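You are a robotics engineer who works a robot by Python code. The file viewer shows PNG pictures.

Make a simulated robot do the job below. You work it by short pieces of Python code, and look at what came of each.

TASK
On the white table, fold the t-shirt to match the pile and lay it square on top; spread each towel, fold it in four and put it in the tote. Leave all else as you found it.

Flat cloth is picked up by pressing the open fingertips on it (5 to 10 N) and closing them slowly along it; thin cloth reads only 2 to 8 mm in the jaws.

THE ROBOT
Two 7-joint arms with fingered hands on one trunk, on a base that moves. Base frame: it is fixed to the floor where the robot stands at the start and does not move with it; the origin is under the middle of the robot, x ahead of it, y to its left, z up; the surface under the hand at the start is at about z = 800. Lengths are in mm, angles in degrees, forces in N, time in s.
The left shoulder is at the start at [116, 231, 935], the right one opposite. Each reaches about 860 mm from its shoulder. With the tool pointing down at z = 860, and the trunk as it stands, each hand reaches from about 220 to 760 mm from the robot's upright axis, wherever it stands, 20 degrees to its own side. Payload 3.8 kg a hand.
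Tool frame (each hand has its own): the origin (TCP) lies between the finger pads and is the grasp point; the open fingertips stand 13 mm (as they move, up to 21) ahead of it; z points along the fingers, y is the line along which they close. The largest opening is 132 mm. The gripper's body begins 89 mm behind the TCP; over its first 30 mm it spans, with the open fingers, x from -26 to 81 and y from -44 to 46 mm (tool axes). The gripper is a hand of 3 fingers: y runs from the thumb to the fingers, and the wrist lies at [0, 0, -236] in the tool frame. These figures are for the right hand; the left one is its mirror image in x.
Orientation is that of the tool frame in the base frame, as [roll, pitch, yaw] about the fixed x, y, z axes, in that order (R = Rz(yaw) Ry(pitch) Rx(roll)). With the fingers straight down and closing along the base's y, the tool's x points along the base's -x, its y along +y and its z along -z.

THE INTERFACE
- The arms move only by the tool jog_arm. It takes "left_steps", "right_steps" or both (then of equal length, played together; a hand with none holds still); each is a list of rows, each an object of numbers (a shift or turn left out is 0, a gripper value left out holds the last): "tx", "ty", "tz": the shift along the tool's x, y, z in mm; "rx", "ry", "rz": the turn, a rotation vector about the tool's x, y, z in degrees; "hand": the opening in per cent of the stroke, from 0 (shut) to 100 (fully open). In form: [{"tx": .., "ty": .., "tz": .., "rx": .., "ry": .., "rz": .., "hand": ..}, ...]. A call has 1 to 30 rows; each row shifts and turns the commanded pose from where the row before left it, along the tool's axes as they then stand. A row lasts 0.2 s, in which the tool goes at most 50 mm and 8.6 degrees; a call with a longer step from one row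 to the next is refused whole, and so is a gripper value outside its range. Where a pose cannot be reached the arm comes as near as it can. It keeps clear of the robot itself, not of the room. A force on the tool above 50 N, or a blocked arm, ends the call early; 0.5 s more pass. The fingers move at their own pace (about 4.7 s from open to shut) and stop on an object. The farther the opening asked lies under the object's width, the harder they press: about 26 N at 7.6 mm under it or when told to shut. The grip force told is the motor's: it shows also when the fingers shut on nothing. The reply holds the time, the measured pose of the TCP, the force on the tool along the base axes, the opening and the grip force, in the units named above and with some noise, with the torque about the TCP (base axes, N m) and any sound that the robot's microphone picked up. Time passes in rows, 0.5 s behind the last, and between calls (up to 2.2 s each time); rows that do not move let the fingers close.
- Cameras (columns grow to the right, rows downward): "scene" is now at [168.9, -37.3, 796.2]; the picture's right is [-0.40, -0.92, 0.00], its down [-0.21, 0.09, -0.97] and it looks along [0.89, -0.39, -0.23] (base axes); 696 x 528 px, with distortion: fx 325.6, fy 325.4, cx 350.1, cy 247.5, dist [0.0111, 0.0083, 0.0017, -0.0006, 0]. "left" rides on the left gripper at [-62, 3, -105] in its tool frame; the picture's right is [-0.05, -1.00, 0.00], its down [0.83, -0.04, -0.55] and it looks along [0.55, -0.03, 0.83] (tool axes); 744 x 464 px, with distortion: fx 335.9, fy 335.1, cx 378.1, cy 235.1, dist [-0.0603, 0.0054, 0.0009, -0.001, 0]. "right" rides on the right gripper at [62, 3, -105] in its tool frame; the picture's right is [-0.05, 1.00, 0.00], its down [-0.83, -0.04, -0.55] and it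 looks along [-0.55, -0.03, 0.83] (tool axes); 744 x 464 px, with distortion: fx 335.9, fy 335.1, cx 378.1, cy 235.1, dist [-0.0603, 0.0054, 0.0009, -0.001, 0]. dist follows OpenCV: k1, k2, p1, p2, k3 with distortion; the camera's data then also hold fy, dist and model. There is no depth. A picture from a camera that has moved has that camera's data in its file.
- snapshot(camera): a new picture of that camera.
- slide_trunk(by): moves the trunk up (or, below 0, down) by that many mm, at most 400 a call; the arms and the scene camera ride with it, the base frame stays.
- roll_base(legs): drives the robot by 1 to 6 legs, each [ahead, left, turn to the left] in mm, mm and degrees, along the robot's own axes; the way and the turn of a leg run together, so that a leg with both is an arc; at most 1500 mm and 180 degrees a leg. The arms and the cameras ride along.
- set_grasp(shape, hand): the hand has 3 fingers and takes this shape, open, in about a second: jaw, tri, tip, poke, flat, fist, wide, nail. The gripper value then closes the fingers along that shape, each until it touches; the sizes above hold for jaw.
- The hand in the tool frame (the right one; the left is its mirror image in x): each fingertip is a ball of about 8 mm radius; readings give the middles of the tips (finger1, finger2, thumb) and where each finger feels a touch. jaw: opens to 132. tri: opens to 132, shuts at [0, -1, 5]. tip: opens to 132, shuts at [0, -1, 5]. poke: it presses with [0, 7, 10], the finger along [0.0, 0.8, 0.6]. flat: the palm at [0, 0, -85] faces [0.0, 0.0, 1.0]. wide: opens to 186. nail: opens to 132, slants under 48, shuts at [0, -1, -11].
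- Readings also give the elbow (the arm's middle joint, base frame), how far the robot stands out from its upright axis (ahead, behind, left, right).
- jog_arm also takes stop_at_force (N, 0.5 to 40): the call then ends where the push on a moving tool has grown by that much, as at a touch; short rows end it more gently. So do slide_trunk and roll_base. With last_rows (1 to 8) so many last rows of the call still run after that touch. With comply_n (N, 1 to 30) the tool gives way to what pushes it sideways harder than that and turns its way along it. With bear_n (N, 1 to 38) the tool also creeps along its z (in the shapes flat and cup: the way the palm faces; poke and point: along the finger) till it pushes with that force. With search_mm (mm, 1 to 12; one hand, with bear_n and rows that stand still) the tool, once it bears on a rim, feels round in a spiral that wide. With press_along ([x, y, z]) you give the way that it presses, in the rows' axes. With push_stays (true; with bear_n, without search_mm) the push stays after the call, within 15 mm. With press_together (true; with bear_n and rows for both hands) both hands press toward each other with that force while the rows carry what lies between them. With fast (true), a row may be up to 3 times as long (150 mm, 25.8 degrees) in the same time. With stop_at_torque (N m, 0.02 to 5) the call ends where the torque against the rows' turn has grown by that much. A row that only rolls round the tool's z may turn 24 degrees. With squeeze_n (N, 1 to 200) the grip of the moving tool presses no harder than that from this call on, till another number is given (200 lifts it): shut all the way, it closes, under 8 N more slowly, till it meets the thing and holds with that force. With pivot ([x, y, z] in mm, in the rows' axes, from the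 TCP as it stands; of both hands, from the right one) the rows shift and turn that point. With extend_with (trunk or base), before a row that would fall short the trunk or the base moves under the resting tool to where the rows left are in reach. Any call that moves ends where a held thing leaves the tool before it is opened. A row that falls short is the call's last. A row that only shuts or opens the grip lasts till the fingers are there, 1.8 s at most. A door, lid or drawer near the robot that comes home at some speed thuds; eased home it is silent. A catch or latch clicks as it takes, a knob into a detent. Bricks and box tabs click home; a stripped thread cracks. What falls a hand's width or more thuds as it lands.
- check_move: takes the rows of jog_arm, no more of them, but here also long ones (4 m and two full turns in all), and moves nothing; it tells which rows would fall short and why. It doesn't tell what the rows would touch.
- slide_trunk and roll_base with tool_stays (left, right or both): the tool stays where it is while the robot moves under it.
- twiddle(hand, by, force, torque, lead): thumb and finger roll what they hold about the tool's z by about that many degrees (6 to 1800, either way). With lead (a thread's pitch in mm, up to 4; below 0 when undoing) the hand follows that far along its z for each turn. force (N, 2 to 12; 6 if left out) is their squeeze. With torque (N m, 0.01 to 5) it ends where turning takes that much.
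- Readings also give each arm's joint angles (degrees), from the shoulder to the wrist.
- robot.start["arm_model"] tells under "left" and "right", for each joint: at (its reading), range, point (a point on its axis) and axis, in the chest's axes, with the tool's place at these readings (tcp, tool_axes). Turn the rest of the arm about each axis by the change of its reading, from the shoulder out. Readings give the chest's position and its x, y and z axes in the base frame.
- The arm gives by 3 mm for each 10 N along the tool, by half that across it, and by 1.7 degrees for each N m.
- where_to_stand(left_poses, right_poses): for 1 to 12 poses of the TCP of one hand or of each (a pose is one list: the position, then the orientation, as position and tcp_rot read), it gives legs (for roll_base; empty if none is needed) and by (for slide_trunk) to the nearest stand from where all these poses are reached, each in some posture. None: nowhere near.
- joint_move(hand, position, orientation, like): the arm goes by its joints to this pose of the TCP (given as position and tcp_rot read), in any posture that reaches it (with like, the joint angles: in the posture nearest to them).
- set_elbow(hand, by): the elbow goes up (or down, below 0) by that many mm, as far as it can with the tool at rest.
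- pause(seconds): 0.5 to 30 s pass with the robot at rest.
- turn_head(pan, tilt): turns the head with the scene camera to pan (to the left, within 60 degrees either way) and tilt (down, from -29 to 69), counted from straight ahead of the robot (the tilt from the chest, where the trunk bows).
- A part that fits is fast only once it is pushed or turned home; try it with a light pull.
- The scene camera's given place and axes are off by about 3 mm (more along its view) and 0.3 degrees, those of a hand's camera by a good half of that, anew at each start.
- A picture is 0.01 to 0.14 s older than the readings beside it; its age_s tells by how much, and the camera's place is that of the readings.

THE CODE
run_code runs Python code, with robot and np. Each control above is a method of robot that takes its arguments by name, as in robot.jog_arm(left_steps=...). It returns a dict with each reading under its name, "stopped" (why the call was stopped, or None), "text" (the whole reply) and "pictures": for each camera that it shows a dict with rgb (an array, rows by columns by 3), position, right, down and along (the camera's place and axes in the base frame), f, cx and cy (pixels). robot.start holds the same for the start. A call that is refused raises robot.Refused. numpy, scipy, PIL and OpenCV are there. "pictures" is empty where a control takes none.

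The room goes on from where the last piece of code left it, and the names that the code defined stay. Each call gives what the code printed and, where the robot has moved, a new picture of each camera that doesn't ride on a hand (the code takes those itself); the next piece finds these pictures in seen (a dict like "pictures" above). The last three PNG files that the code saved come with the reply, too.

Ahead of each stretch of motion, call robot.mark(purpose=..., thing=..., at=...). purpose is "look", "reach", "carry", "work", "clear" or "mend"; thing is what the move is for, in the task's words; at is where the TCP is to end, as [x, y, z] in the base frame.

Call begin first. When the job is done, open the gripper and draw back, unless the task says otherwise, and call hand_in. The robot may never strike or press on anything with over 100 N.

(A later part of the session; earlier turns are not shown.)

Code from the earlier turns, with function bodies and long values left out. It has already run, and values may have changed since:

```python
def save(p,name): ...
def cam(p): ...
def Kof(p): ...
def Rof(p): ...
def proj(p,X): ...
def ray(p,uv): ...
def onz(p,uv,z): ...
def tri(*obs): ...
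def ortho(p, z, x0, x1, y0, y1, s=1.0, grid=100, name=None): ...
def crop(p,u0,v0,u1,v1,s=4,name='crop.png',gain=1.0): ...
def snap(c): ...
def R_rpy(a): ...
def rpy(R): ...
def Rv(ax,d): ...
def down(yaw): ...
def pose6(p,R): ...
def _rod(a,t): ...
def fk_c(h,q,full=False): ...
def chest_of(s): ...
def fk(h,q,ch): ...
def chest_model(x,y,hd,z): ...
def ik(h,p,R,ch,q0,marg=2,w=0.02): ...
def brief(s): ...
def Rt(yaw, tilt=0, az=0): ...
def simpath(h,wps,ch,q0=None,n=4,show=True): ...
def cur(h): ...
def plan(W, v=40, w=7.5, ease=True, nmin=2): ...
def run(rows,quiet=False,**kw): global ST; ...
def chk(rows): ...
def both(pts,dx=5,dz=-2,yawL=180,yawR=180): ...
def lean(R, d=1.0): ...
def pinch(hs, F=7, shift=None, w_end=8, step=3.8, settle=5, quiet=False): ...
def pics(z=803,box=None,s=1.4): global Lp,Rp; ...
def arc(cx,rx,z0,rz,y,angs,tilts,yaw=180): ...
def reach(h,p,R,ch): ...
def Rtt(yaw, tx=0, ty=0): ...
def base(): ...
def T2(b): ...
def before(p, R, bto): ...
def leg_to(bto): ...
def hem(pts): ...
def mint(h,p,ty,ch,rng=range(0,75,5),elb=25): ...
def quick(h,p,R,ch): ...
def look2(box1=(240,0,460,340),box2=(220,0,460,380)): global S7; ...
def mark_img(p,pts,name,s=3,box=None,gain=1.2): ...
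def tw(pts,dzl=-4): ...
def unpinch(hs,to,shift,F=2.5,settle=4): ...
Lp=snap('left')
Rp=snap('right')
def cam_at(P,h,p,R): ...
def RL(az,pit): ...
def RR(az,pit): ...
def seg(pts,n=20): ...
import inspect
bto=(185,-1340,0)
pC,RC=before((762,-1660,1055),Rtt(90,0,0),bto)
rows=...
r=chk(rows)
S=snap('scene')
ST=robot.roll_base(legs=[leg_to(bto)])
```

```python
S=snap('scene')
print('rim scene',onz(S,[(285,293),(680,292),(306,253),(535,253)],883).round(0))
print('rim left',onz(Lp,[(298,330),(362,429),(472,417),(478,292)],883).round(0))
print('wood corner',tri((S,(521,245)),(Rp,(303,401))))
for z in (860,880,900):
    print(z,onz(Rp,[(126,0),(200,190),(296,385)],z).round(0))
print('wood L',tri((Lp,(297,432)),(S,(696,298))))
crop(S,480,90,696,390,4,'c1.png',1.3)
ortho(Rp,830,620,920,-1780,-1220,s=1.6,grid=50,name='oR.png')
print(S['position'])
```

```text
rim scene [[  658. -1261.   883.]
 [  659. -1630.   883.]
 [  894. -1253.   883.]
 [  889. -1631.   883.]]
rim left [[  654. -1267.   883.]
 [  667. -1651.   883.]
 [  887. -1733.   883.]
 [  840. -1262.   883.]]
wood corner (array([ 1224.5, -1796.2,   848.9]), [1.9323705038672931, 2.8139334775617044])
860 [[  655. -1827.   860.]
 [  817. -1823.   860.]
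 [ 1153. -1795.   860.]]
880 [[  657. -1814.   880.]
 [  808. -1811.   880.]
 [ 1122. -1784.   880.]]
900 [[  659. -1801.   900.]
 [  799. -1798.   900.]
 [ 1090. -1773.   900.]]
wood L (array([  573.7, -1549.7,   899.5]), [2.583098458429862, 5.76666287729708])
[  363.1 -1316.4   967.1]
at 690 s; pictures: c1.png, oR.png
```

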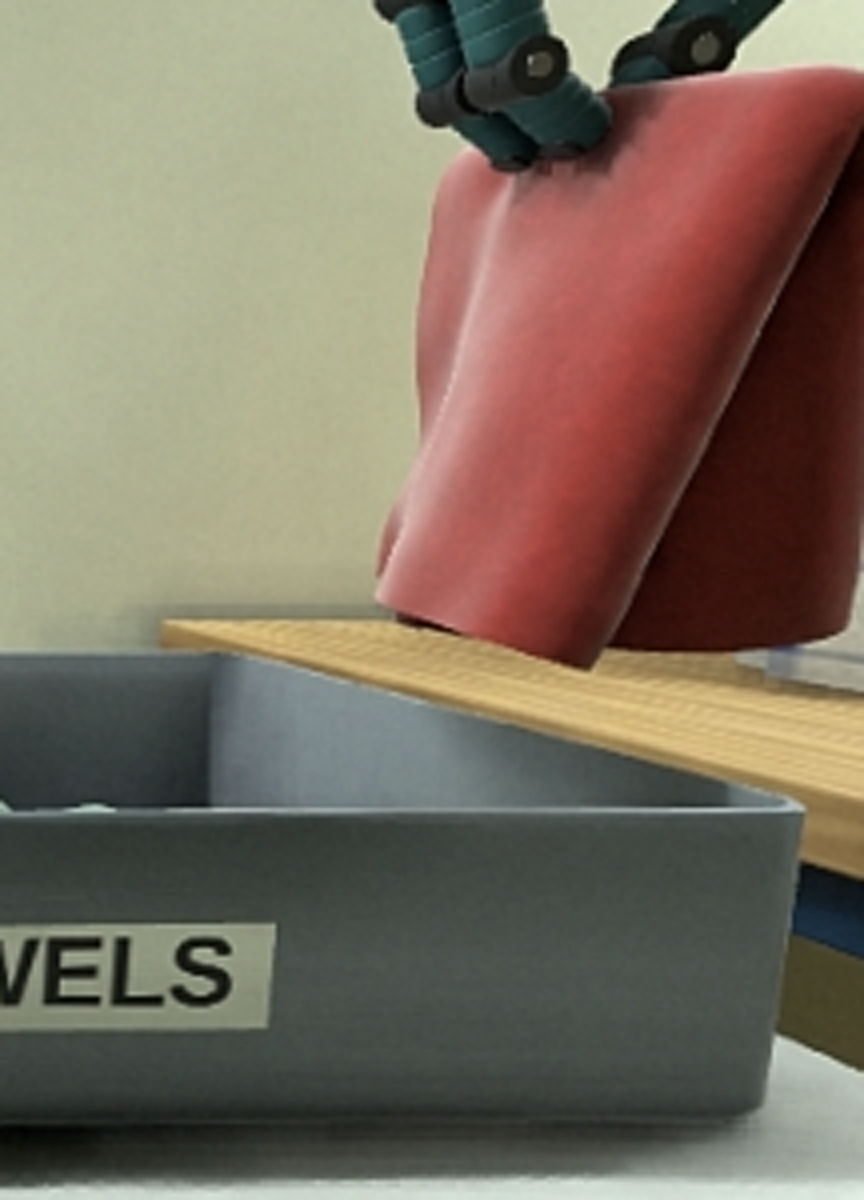

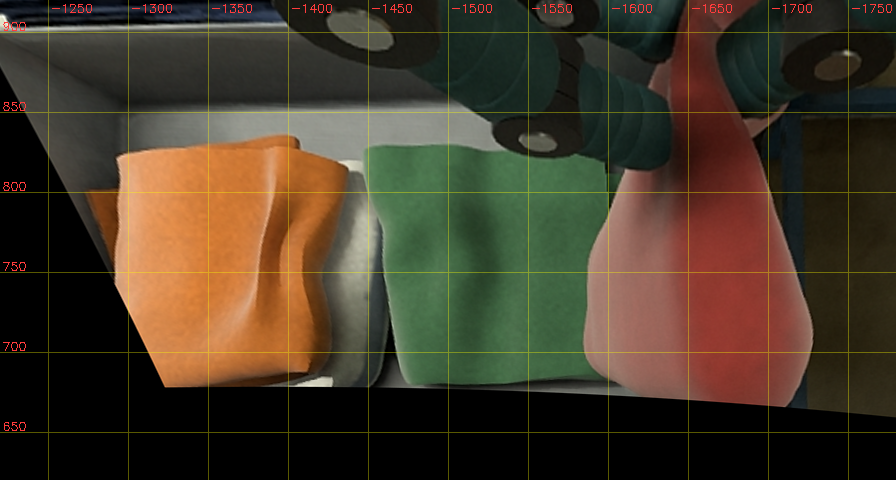

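```python
def onx(p,uv,x):
    d=ray(p,uv);o=np.asarray(p['position'],float);return o+d*((x-o[0])/d[:,0])[:,None]
for x in (690,760,830):
    print(x,onx(S,[(411,272),(370,276),(443,276),(470,284),(500,292)],x).round(0).tolist())
print('flap corner',tri((S,(627,256)),(Lp,(374,438))))
crop(S,300,240,560,310,5,'c1.png',1.2)
crop(Lp,320,380,520,464,5,'c2.png',1.2)
xx=760
path=[(-1690,1035,0),(-1712,1000,0),(-1692,970,-3),(-1632,960,-10),(-1574,945,-18),(-1526,918,-24),(-1496,894,-28)]
rows=plan({'right':[((xx,y,z),Rtt(90,0,t)) for y,z,t in path]},v=22)
r=chk(rows)
```

```text
690 [[690.0, -1385.0, 895.0], [690.0, -1343.0, 891.0], [690.0, -1418.0, 891.0], [690.0, -1446.0, 882.0], [690.0, -1478.0, 874.0]]
760 [[760.0, -1400.0, 880.0], [760.0, -1348.0, 875.0], [760.0, -1440.0, 875.0], [760.0, -1474.0, 864.0], [760.0, -1513.0, 854.0]]
830 [[830.0, -1414.0, 864.0], [830.0, -1354.0, 859.0], [830.0, -1462.0, 858.0], [830.0, -1502.0, 846.0], [830.0, -1548.0, 834.0]]
flap corner (array([  690.1, -1605.7,   912.3]), [0.5588568338672967, 0.3854208603892882])
17 rows: every row is in reach
right fingertips at the last pose, as now bent (base frame): [[748.0, -1487.0, 885.0], [772.0, -1490.0, 887.0], [760.0, -1506.0, 897.0]]
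at 690 s; pictures: scene, c1.png, c2.png
```

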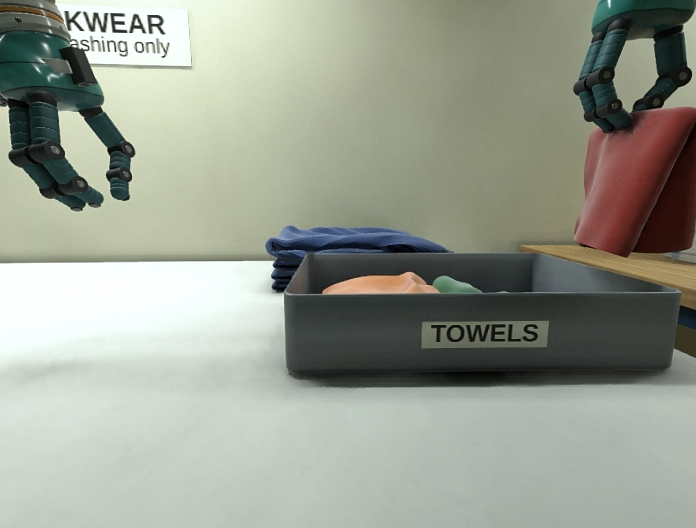

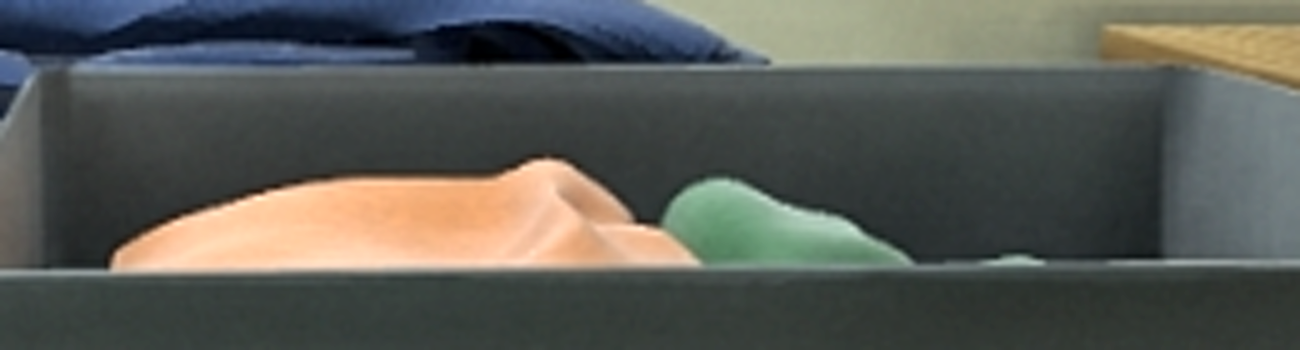

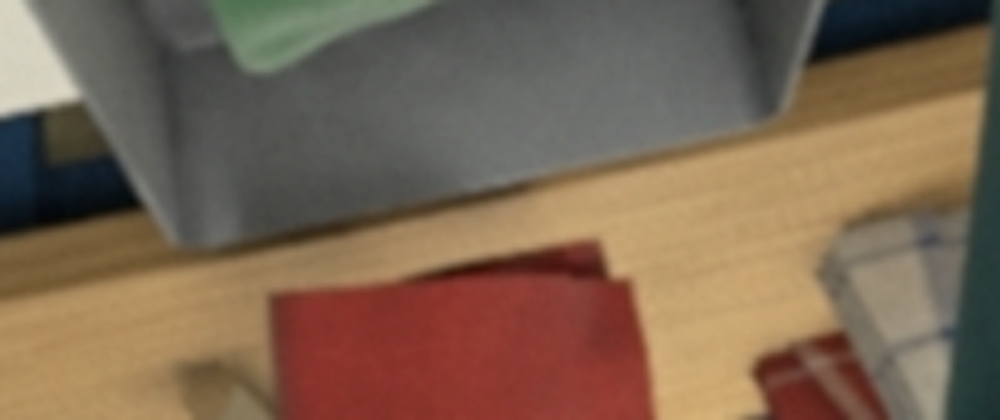

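```python
xx=764
path=[(-1685,1040,0),(-1708,1002,0),(-1692,971,-3),(-1632,960,-10),(-1574,945,-18),(-1528,920,-24),(-1502,898,-28)]
rows=plan({'right':[((xx,y,z),Rtt(90,0,t)) for y,z,t in path]},v=20)
r=chk(rows)
if 'every row' in r['text']:
    robot.mark(purpose='carry',thing='red towel',at=[xx,-1486,874])
    run(rows)
    pics(850,(620,920,-1780,-1220),1.6)
```

```text
19 rows: every row is in reach
right fingertips at the last pose, as now bent (base frame): [[752.0, -1493.0, 888.0], [776.0, -1496.0, 891.0], [764.0, -1512.0, 901.0]]
t=694.5 stopped=None base=[176.8, -1310.5, -0.7] chest=[215.3, -1313.9, 1078.4] bow=26.4
 left: p=[742.5, -1051.4, 975.2] rot=[-170.1, -10.5, -100.5] F=[-0.1, -0.1, -0.4] w=28.6 gf=0.1 q=[137.2, 83.0, -104.3, 94.1, -62.9, 72.6, 25.6]
 right: p=[763.6, -1502.4, 897.1] rot=[-152.1, 0.0, -179.9] F=[0.7, 0.5, -1.0] w=12.6 gf=25.8 q=[134.0, 41.2, -111.3, 74.3, -77.6, 91.9, 142.7]
right joints allow a turn about the tool's z of: [30.0, -310.0]
at 695 s; pictures: scene, hands.png, oL.png, oR.png
```

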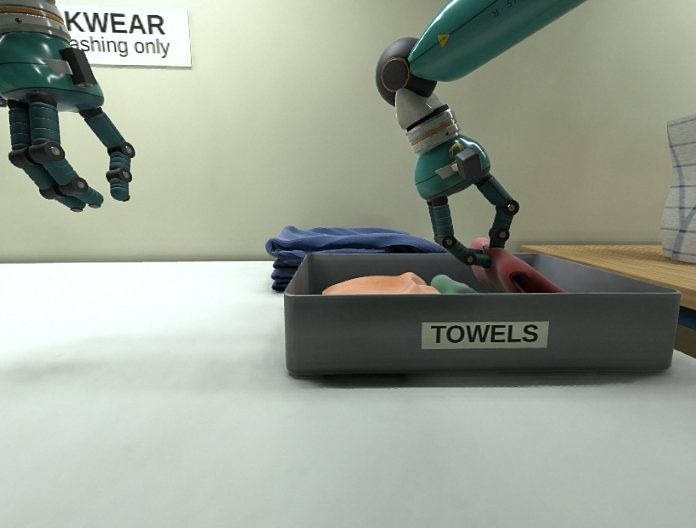

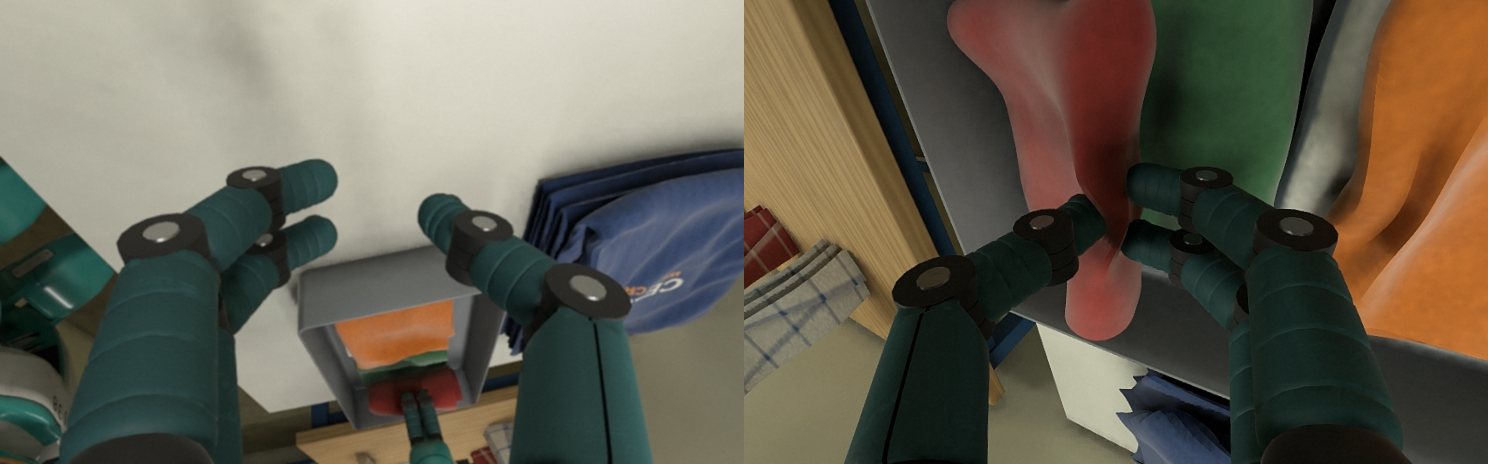

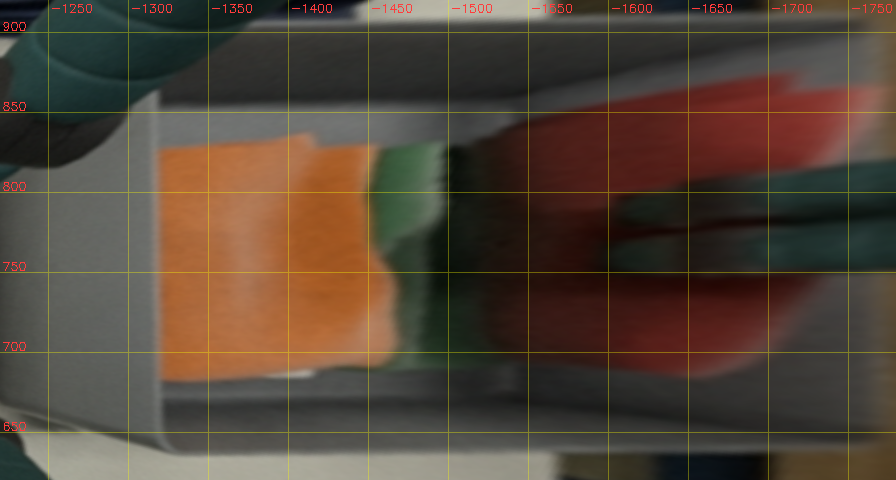

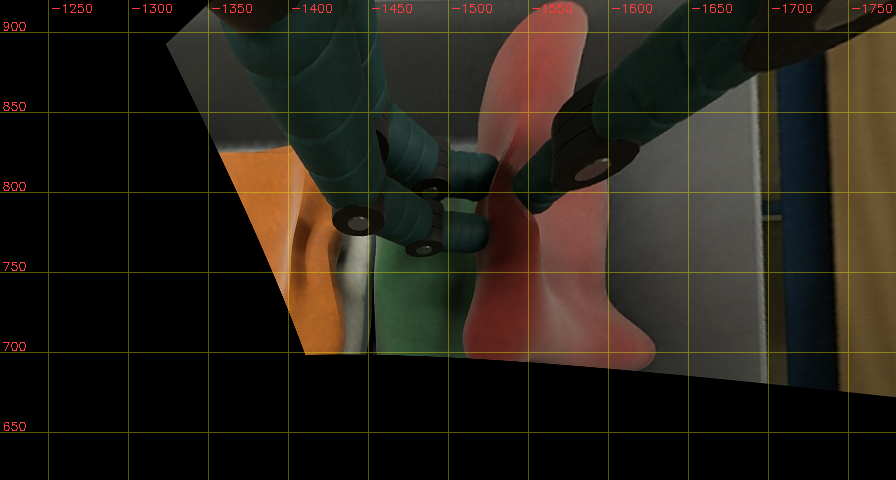

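```python
Rr=Rtt(90,0,-28)
robot.mark(purpose='carry',thing='red towel',at=[xx,-1482,869])
rows=plan({'right':[((xx,-1488,882),Rr),((xx,-1482,869),Rr)]},v=11)
run(rows)
pics(850,(620,920,-1780,-1220),1.6)
```

```text
t=696.1 stopped=None base=[176.8, -1310.4, -0.7] chest=[215.3, -1313.9, 1078.3] bow=26.4
 left: p=[742.2, -1051.5, 975.3] rot=[-170.0, -10.5, -100.6] F=[-0.1, -0.3, -0.4] w=28.6 gf=0.0 q=[137.2, 83.0, -104.3, 94.1, -62.9, 72.6, 25.6]
 right: p=[764.6, -1482.4, 869.6] rot=[-152.1, 0.0, -179.9] F=[0.4, 0.4, -1.0] w=12.6 gf=25.6 q=[131.4, 37.3, -111.2, 72.0, -78.1, 90.4, 144.5]
right joints allow a turn about the tool's z of: [30.0, -310.0]
at 696 s; pictures: scene, hands.png, oL.png, oR.png
```

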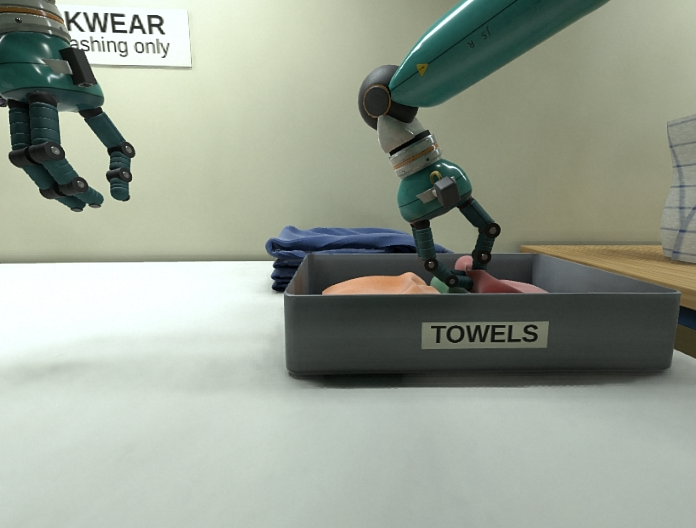

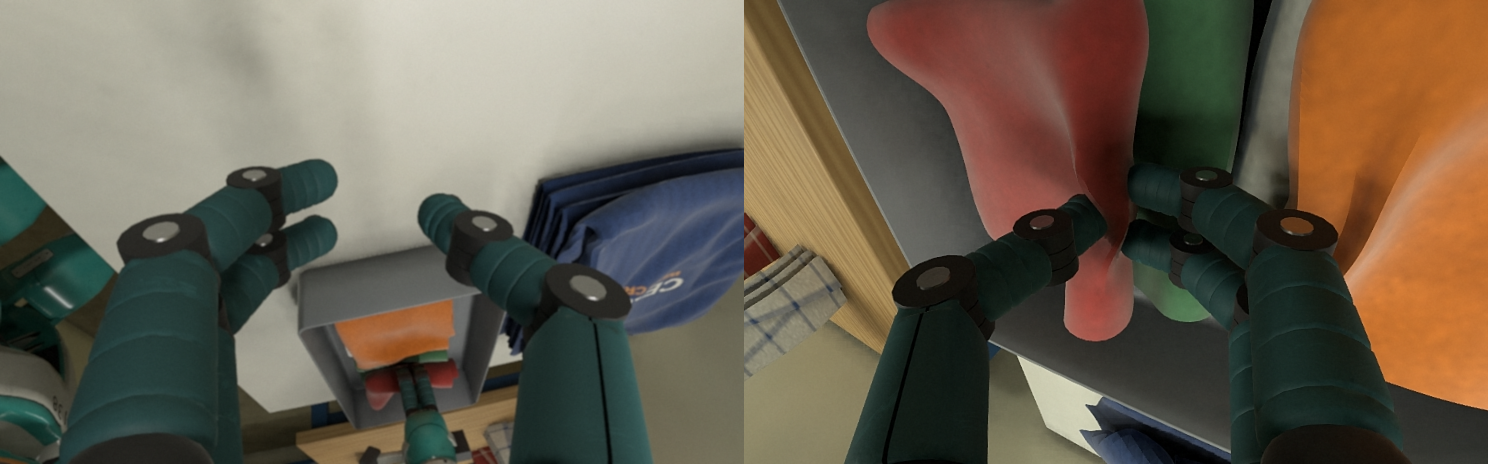

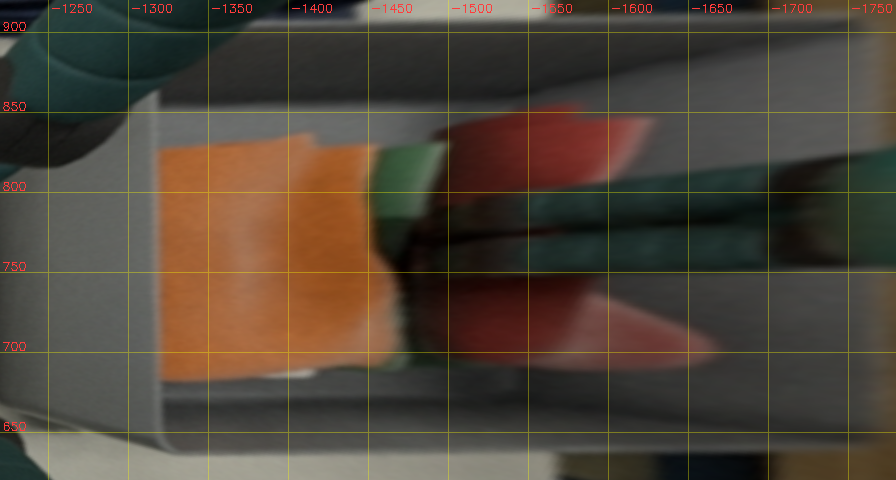

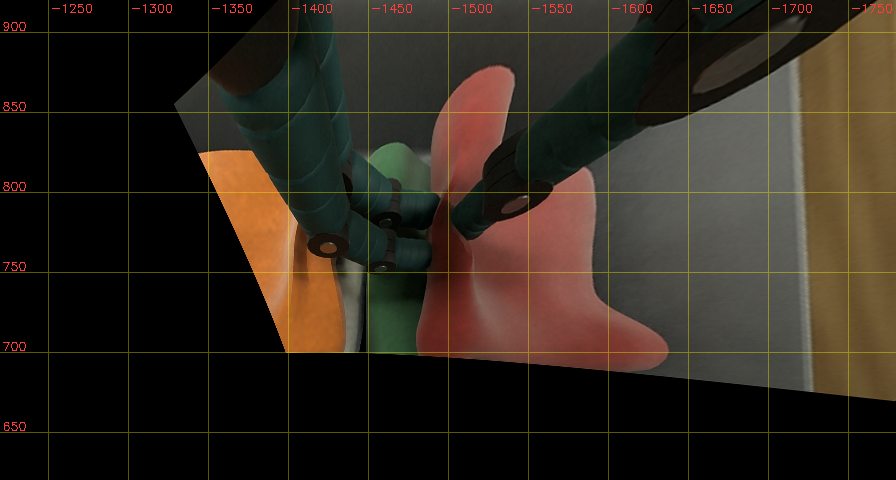

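```python
robot.mark(purpose='clear',thing='red towel',at=[725,-1460,1030])
p0,R0=cur('right')
up=R0.T@np.array([0,0,1.])
def rw(dz,hand):
    d=up*dz;return {'tx':float(d[0]),'ty':float(d[1]),'tz':float(d[2]),'hand':hand}
run({'right':[rw(1,14),rw(1.5,22),rw(1.5,24),{},{}]},quiet=True)
rows=plan({'right':[((xx,-1468,878),Rtt(90,0,-23),24),((xx,-1447,889),Rtt(90,0,-11),24),((xx-2,-1438,930),Rtt(90,0,-5),24),((745,-1445,990),Rtt(90,0,0),45),((725,-1455,1030),Rtt(90,0,0),45)]},v=20,w=5)
r=chk(rows)
if 'every row' in r['text']:
    run(rows)
    pics(850,(620,920,-1680,-1220),2)
```

```text
12 rows: every row is in reach
right fingertips at the last pose, as now bent (base frame): [[713.0, -1430.0, 1025.0], [737.0, -1430.0, 1025.0], [725.0, -1479.0, 1026.0]]
t=700.1 stopped=None base=[176.8, -1310.5, -0.7] chest=[215.4, -1314.1, 1077.7] bow=26.4
 left: p=[742.2, -1051.4, 975.4] rot=[-170.0, -10.5, -100.5] F=[-0.3, 0.0, -0.5] w=28.6 gf=0.0 q=[137.3, 83.1, -104.3, 94.1, -62.9, 72.7, 25.6]
 right: p=[724.9, -1454.6, 1030.1] rot=[-179.6, 0.1, 179.7] F=[1.1, 0.8, 0.6] w=58.6 gf=0.1 q=[141.9, 57.2, -96.6, 81.8, -61.8, 91.4, 140.9]
right joints allow a turn about the tool's z of: [30.0, -320.0]
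at 700 s; pictures: scene, hands.png, oL.png, oR.png
```

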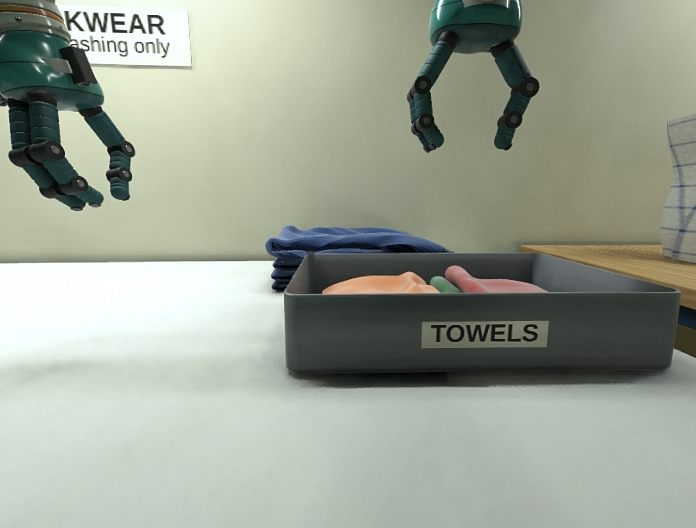

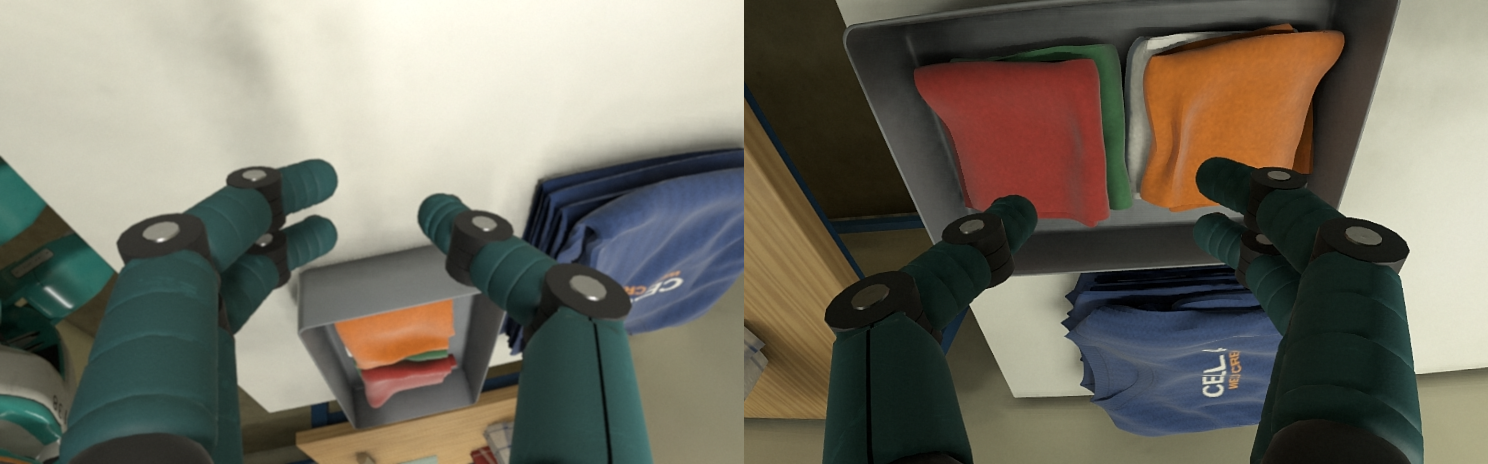

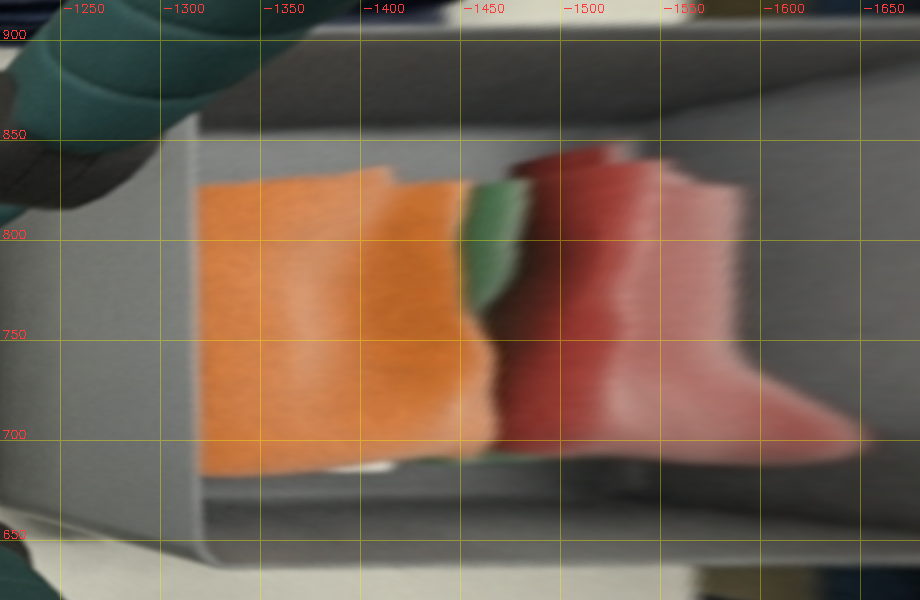

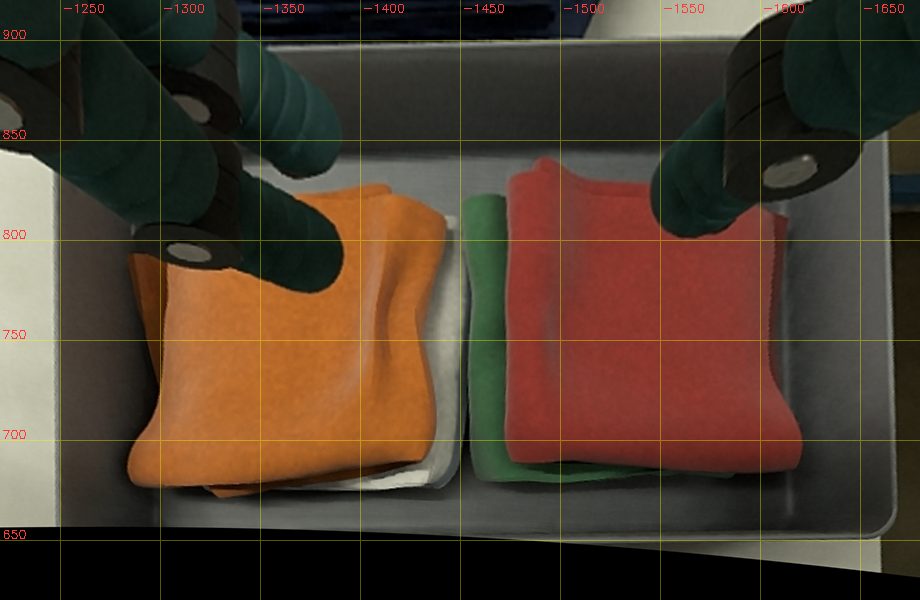

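```python
S=snap('scene');Lp=snap('left');Rp=snap('right')
crop(S,250,210,480,310,5,'c1.png',1.4)
crop(Rp,290,250,580,450,4,'c2.png',1.4)
crop(Lp,480,130,744,370,4,'c3.png',1.3)
```

```text
at 700 s; pictures: c1.png, c2.png, c3.png
```

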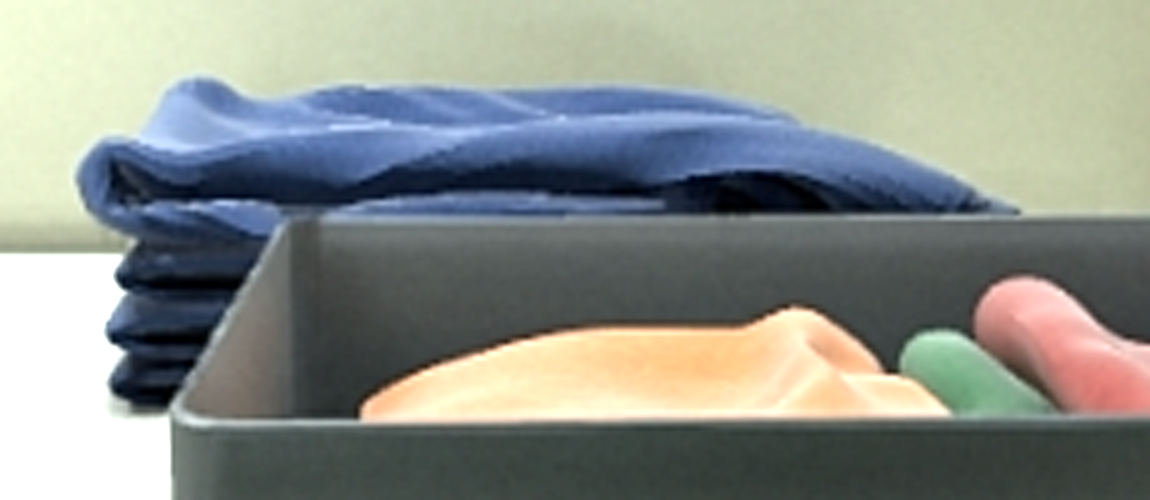

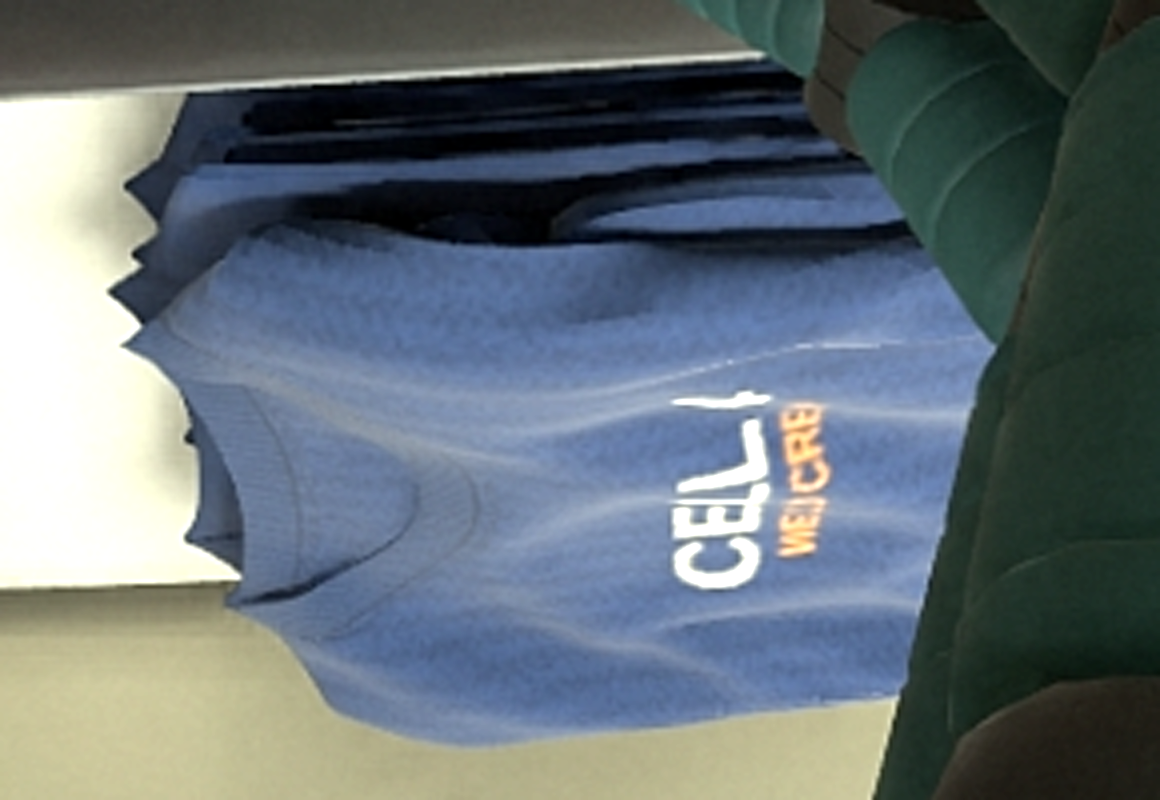

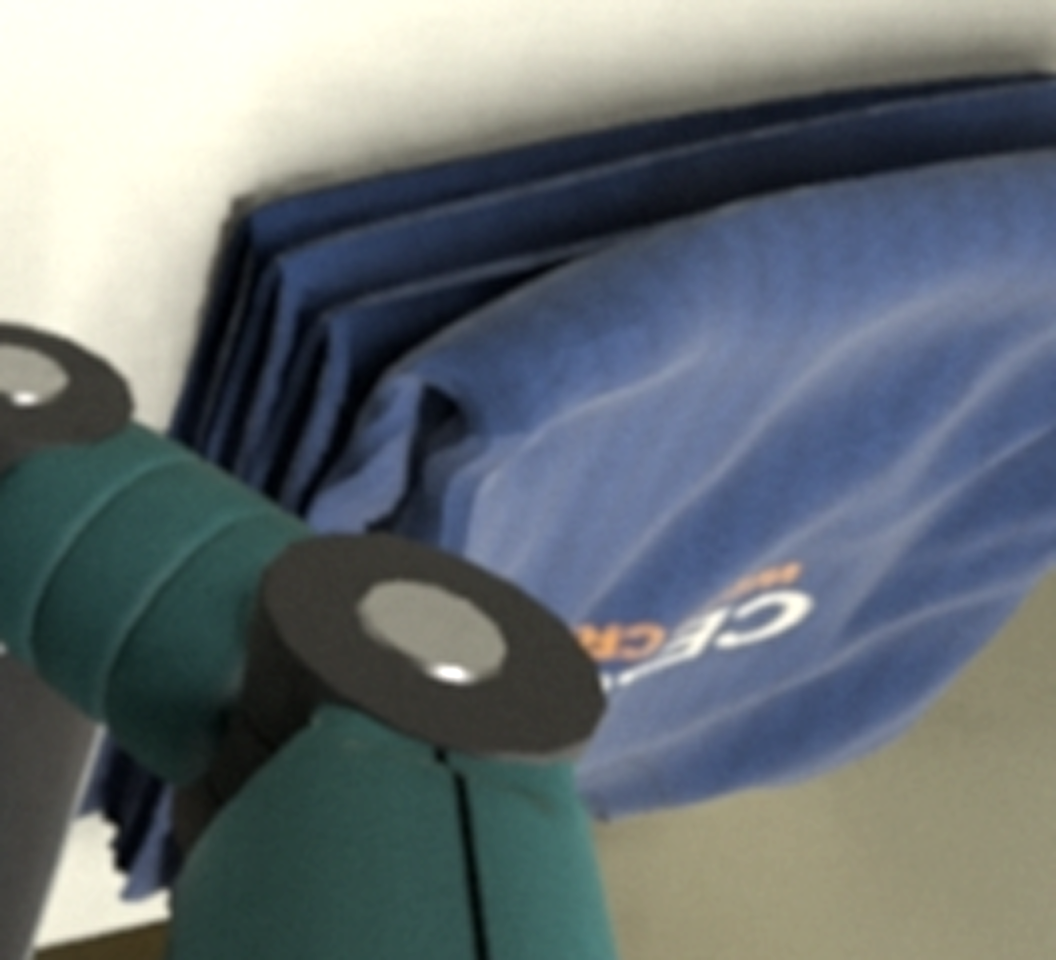

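```python
pl,Rl=cur('left');pr,Rr=cur('right')
rows=plan({'left':[((640,-1040,1000),Rl,62)],'right':[((620,-1490,1040),Rr,62)]},v=22)
r=chk(rows)
if 'every row' in r['text']:
    robot.mark(purpose='clear',thing='towels and t-shirt',at=[620,-1490,1040])
    run(rows)
    pics(850,(620,920,-1680,-1220),2)
```

```text
7 rows: every row is in reach
left fingertips at the last pose, as now bent (base frame): [[622.0, -1026.0, 988.0], [616.0, -1049.0, 993.0], [664.0, -1044.0, 1000.0]]
right fingertips at the last pose, as now bent (base frame): [[609.0, -1452.0, 1035.0], [633.0, -1451.0, 1035.0], [620.0, -1528.0, 1036.0]]
t=702.0 stopped=None base=[176.8, -1310.4, -0.7] chest=[215.5, -1314.0, 1077.7] bow=26.4
 left: p=[640.3, -1040.1, 1000.0] rot=[-170.0, -10.5, -100.6] F=[0.1, -0.3, -0.4] w=81.9 gf=0.0 q=[142.5, 98.9, -100.1, 115.8, -64.9, 78.5, 35.2]
 right: p=[620.8, -1489.4, 1039.9] rot=[-179.5, 0.2, 179.7] F=[0.9, 1.5, 0.9] w=80.2 gf=0.1 q=[146.5, 73.3, -94.1, 108.5, -59.6, 91.3, 152.8]
left joints allow a turn about the tool's z of: [200.0, -140.0] | right joints allow a turn about the tool's z of: [20.0, -330.0]
at 702 s; pictures: scene, hands.png, oL.png, oR.png
```

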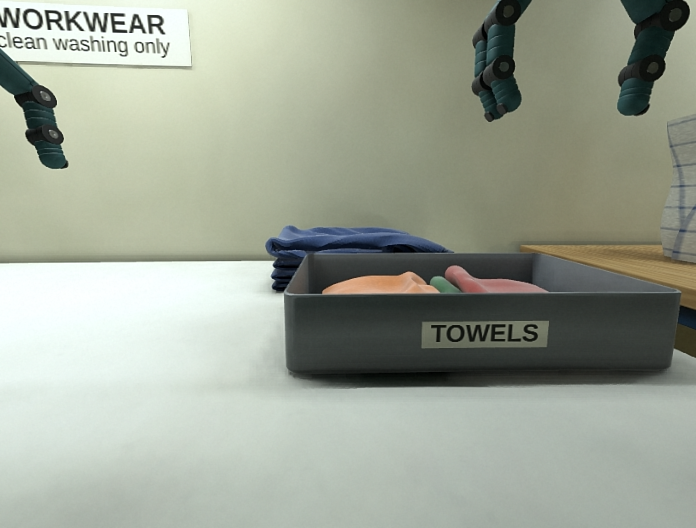

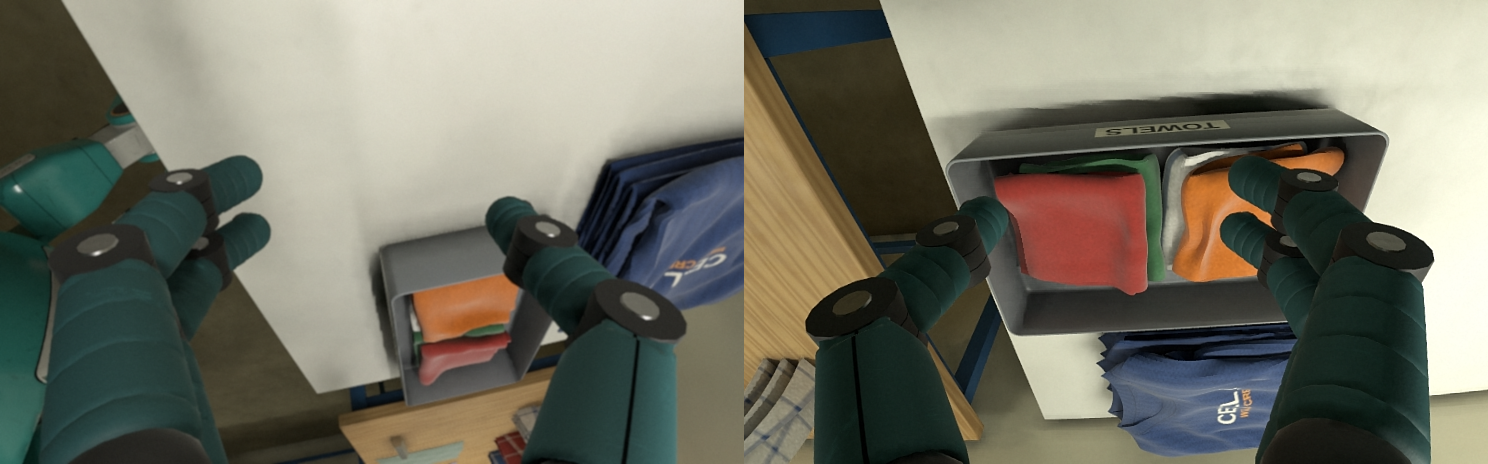

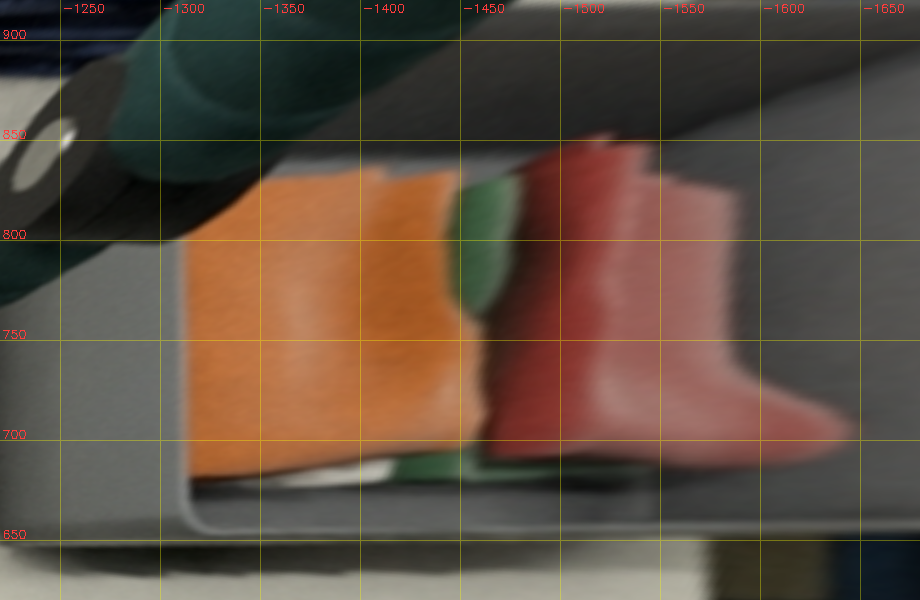

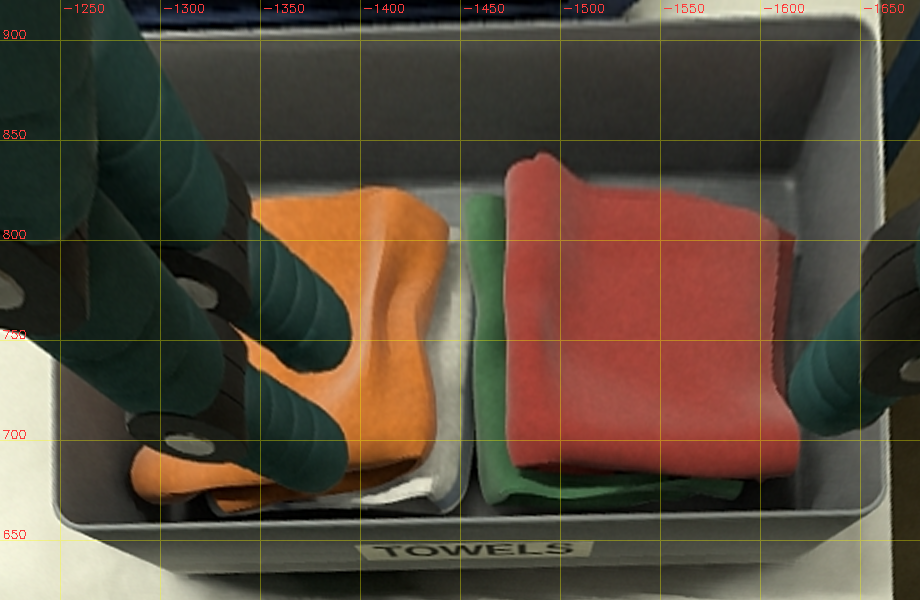

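Request:
hand_in()

```text
Handed in.
```

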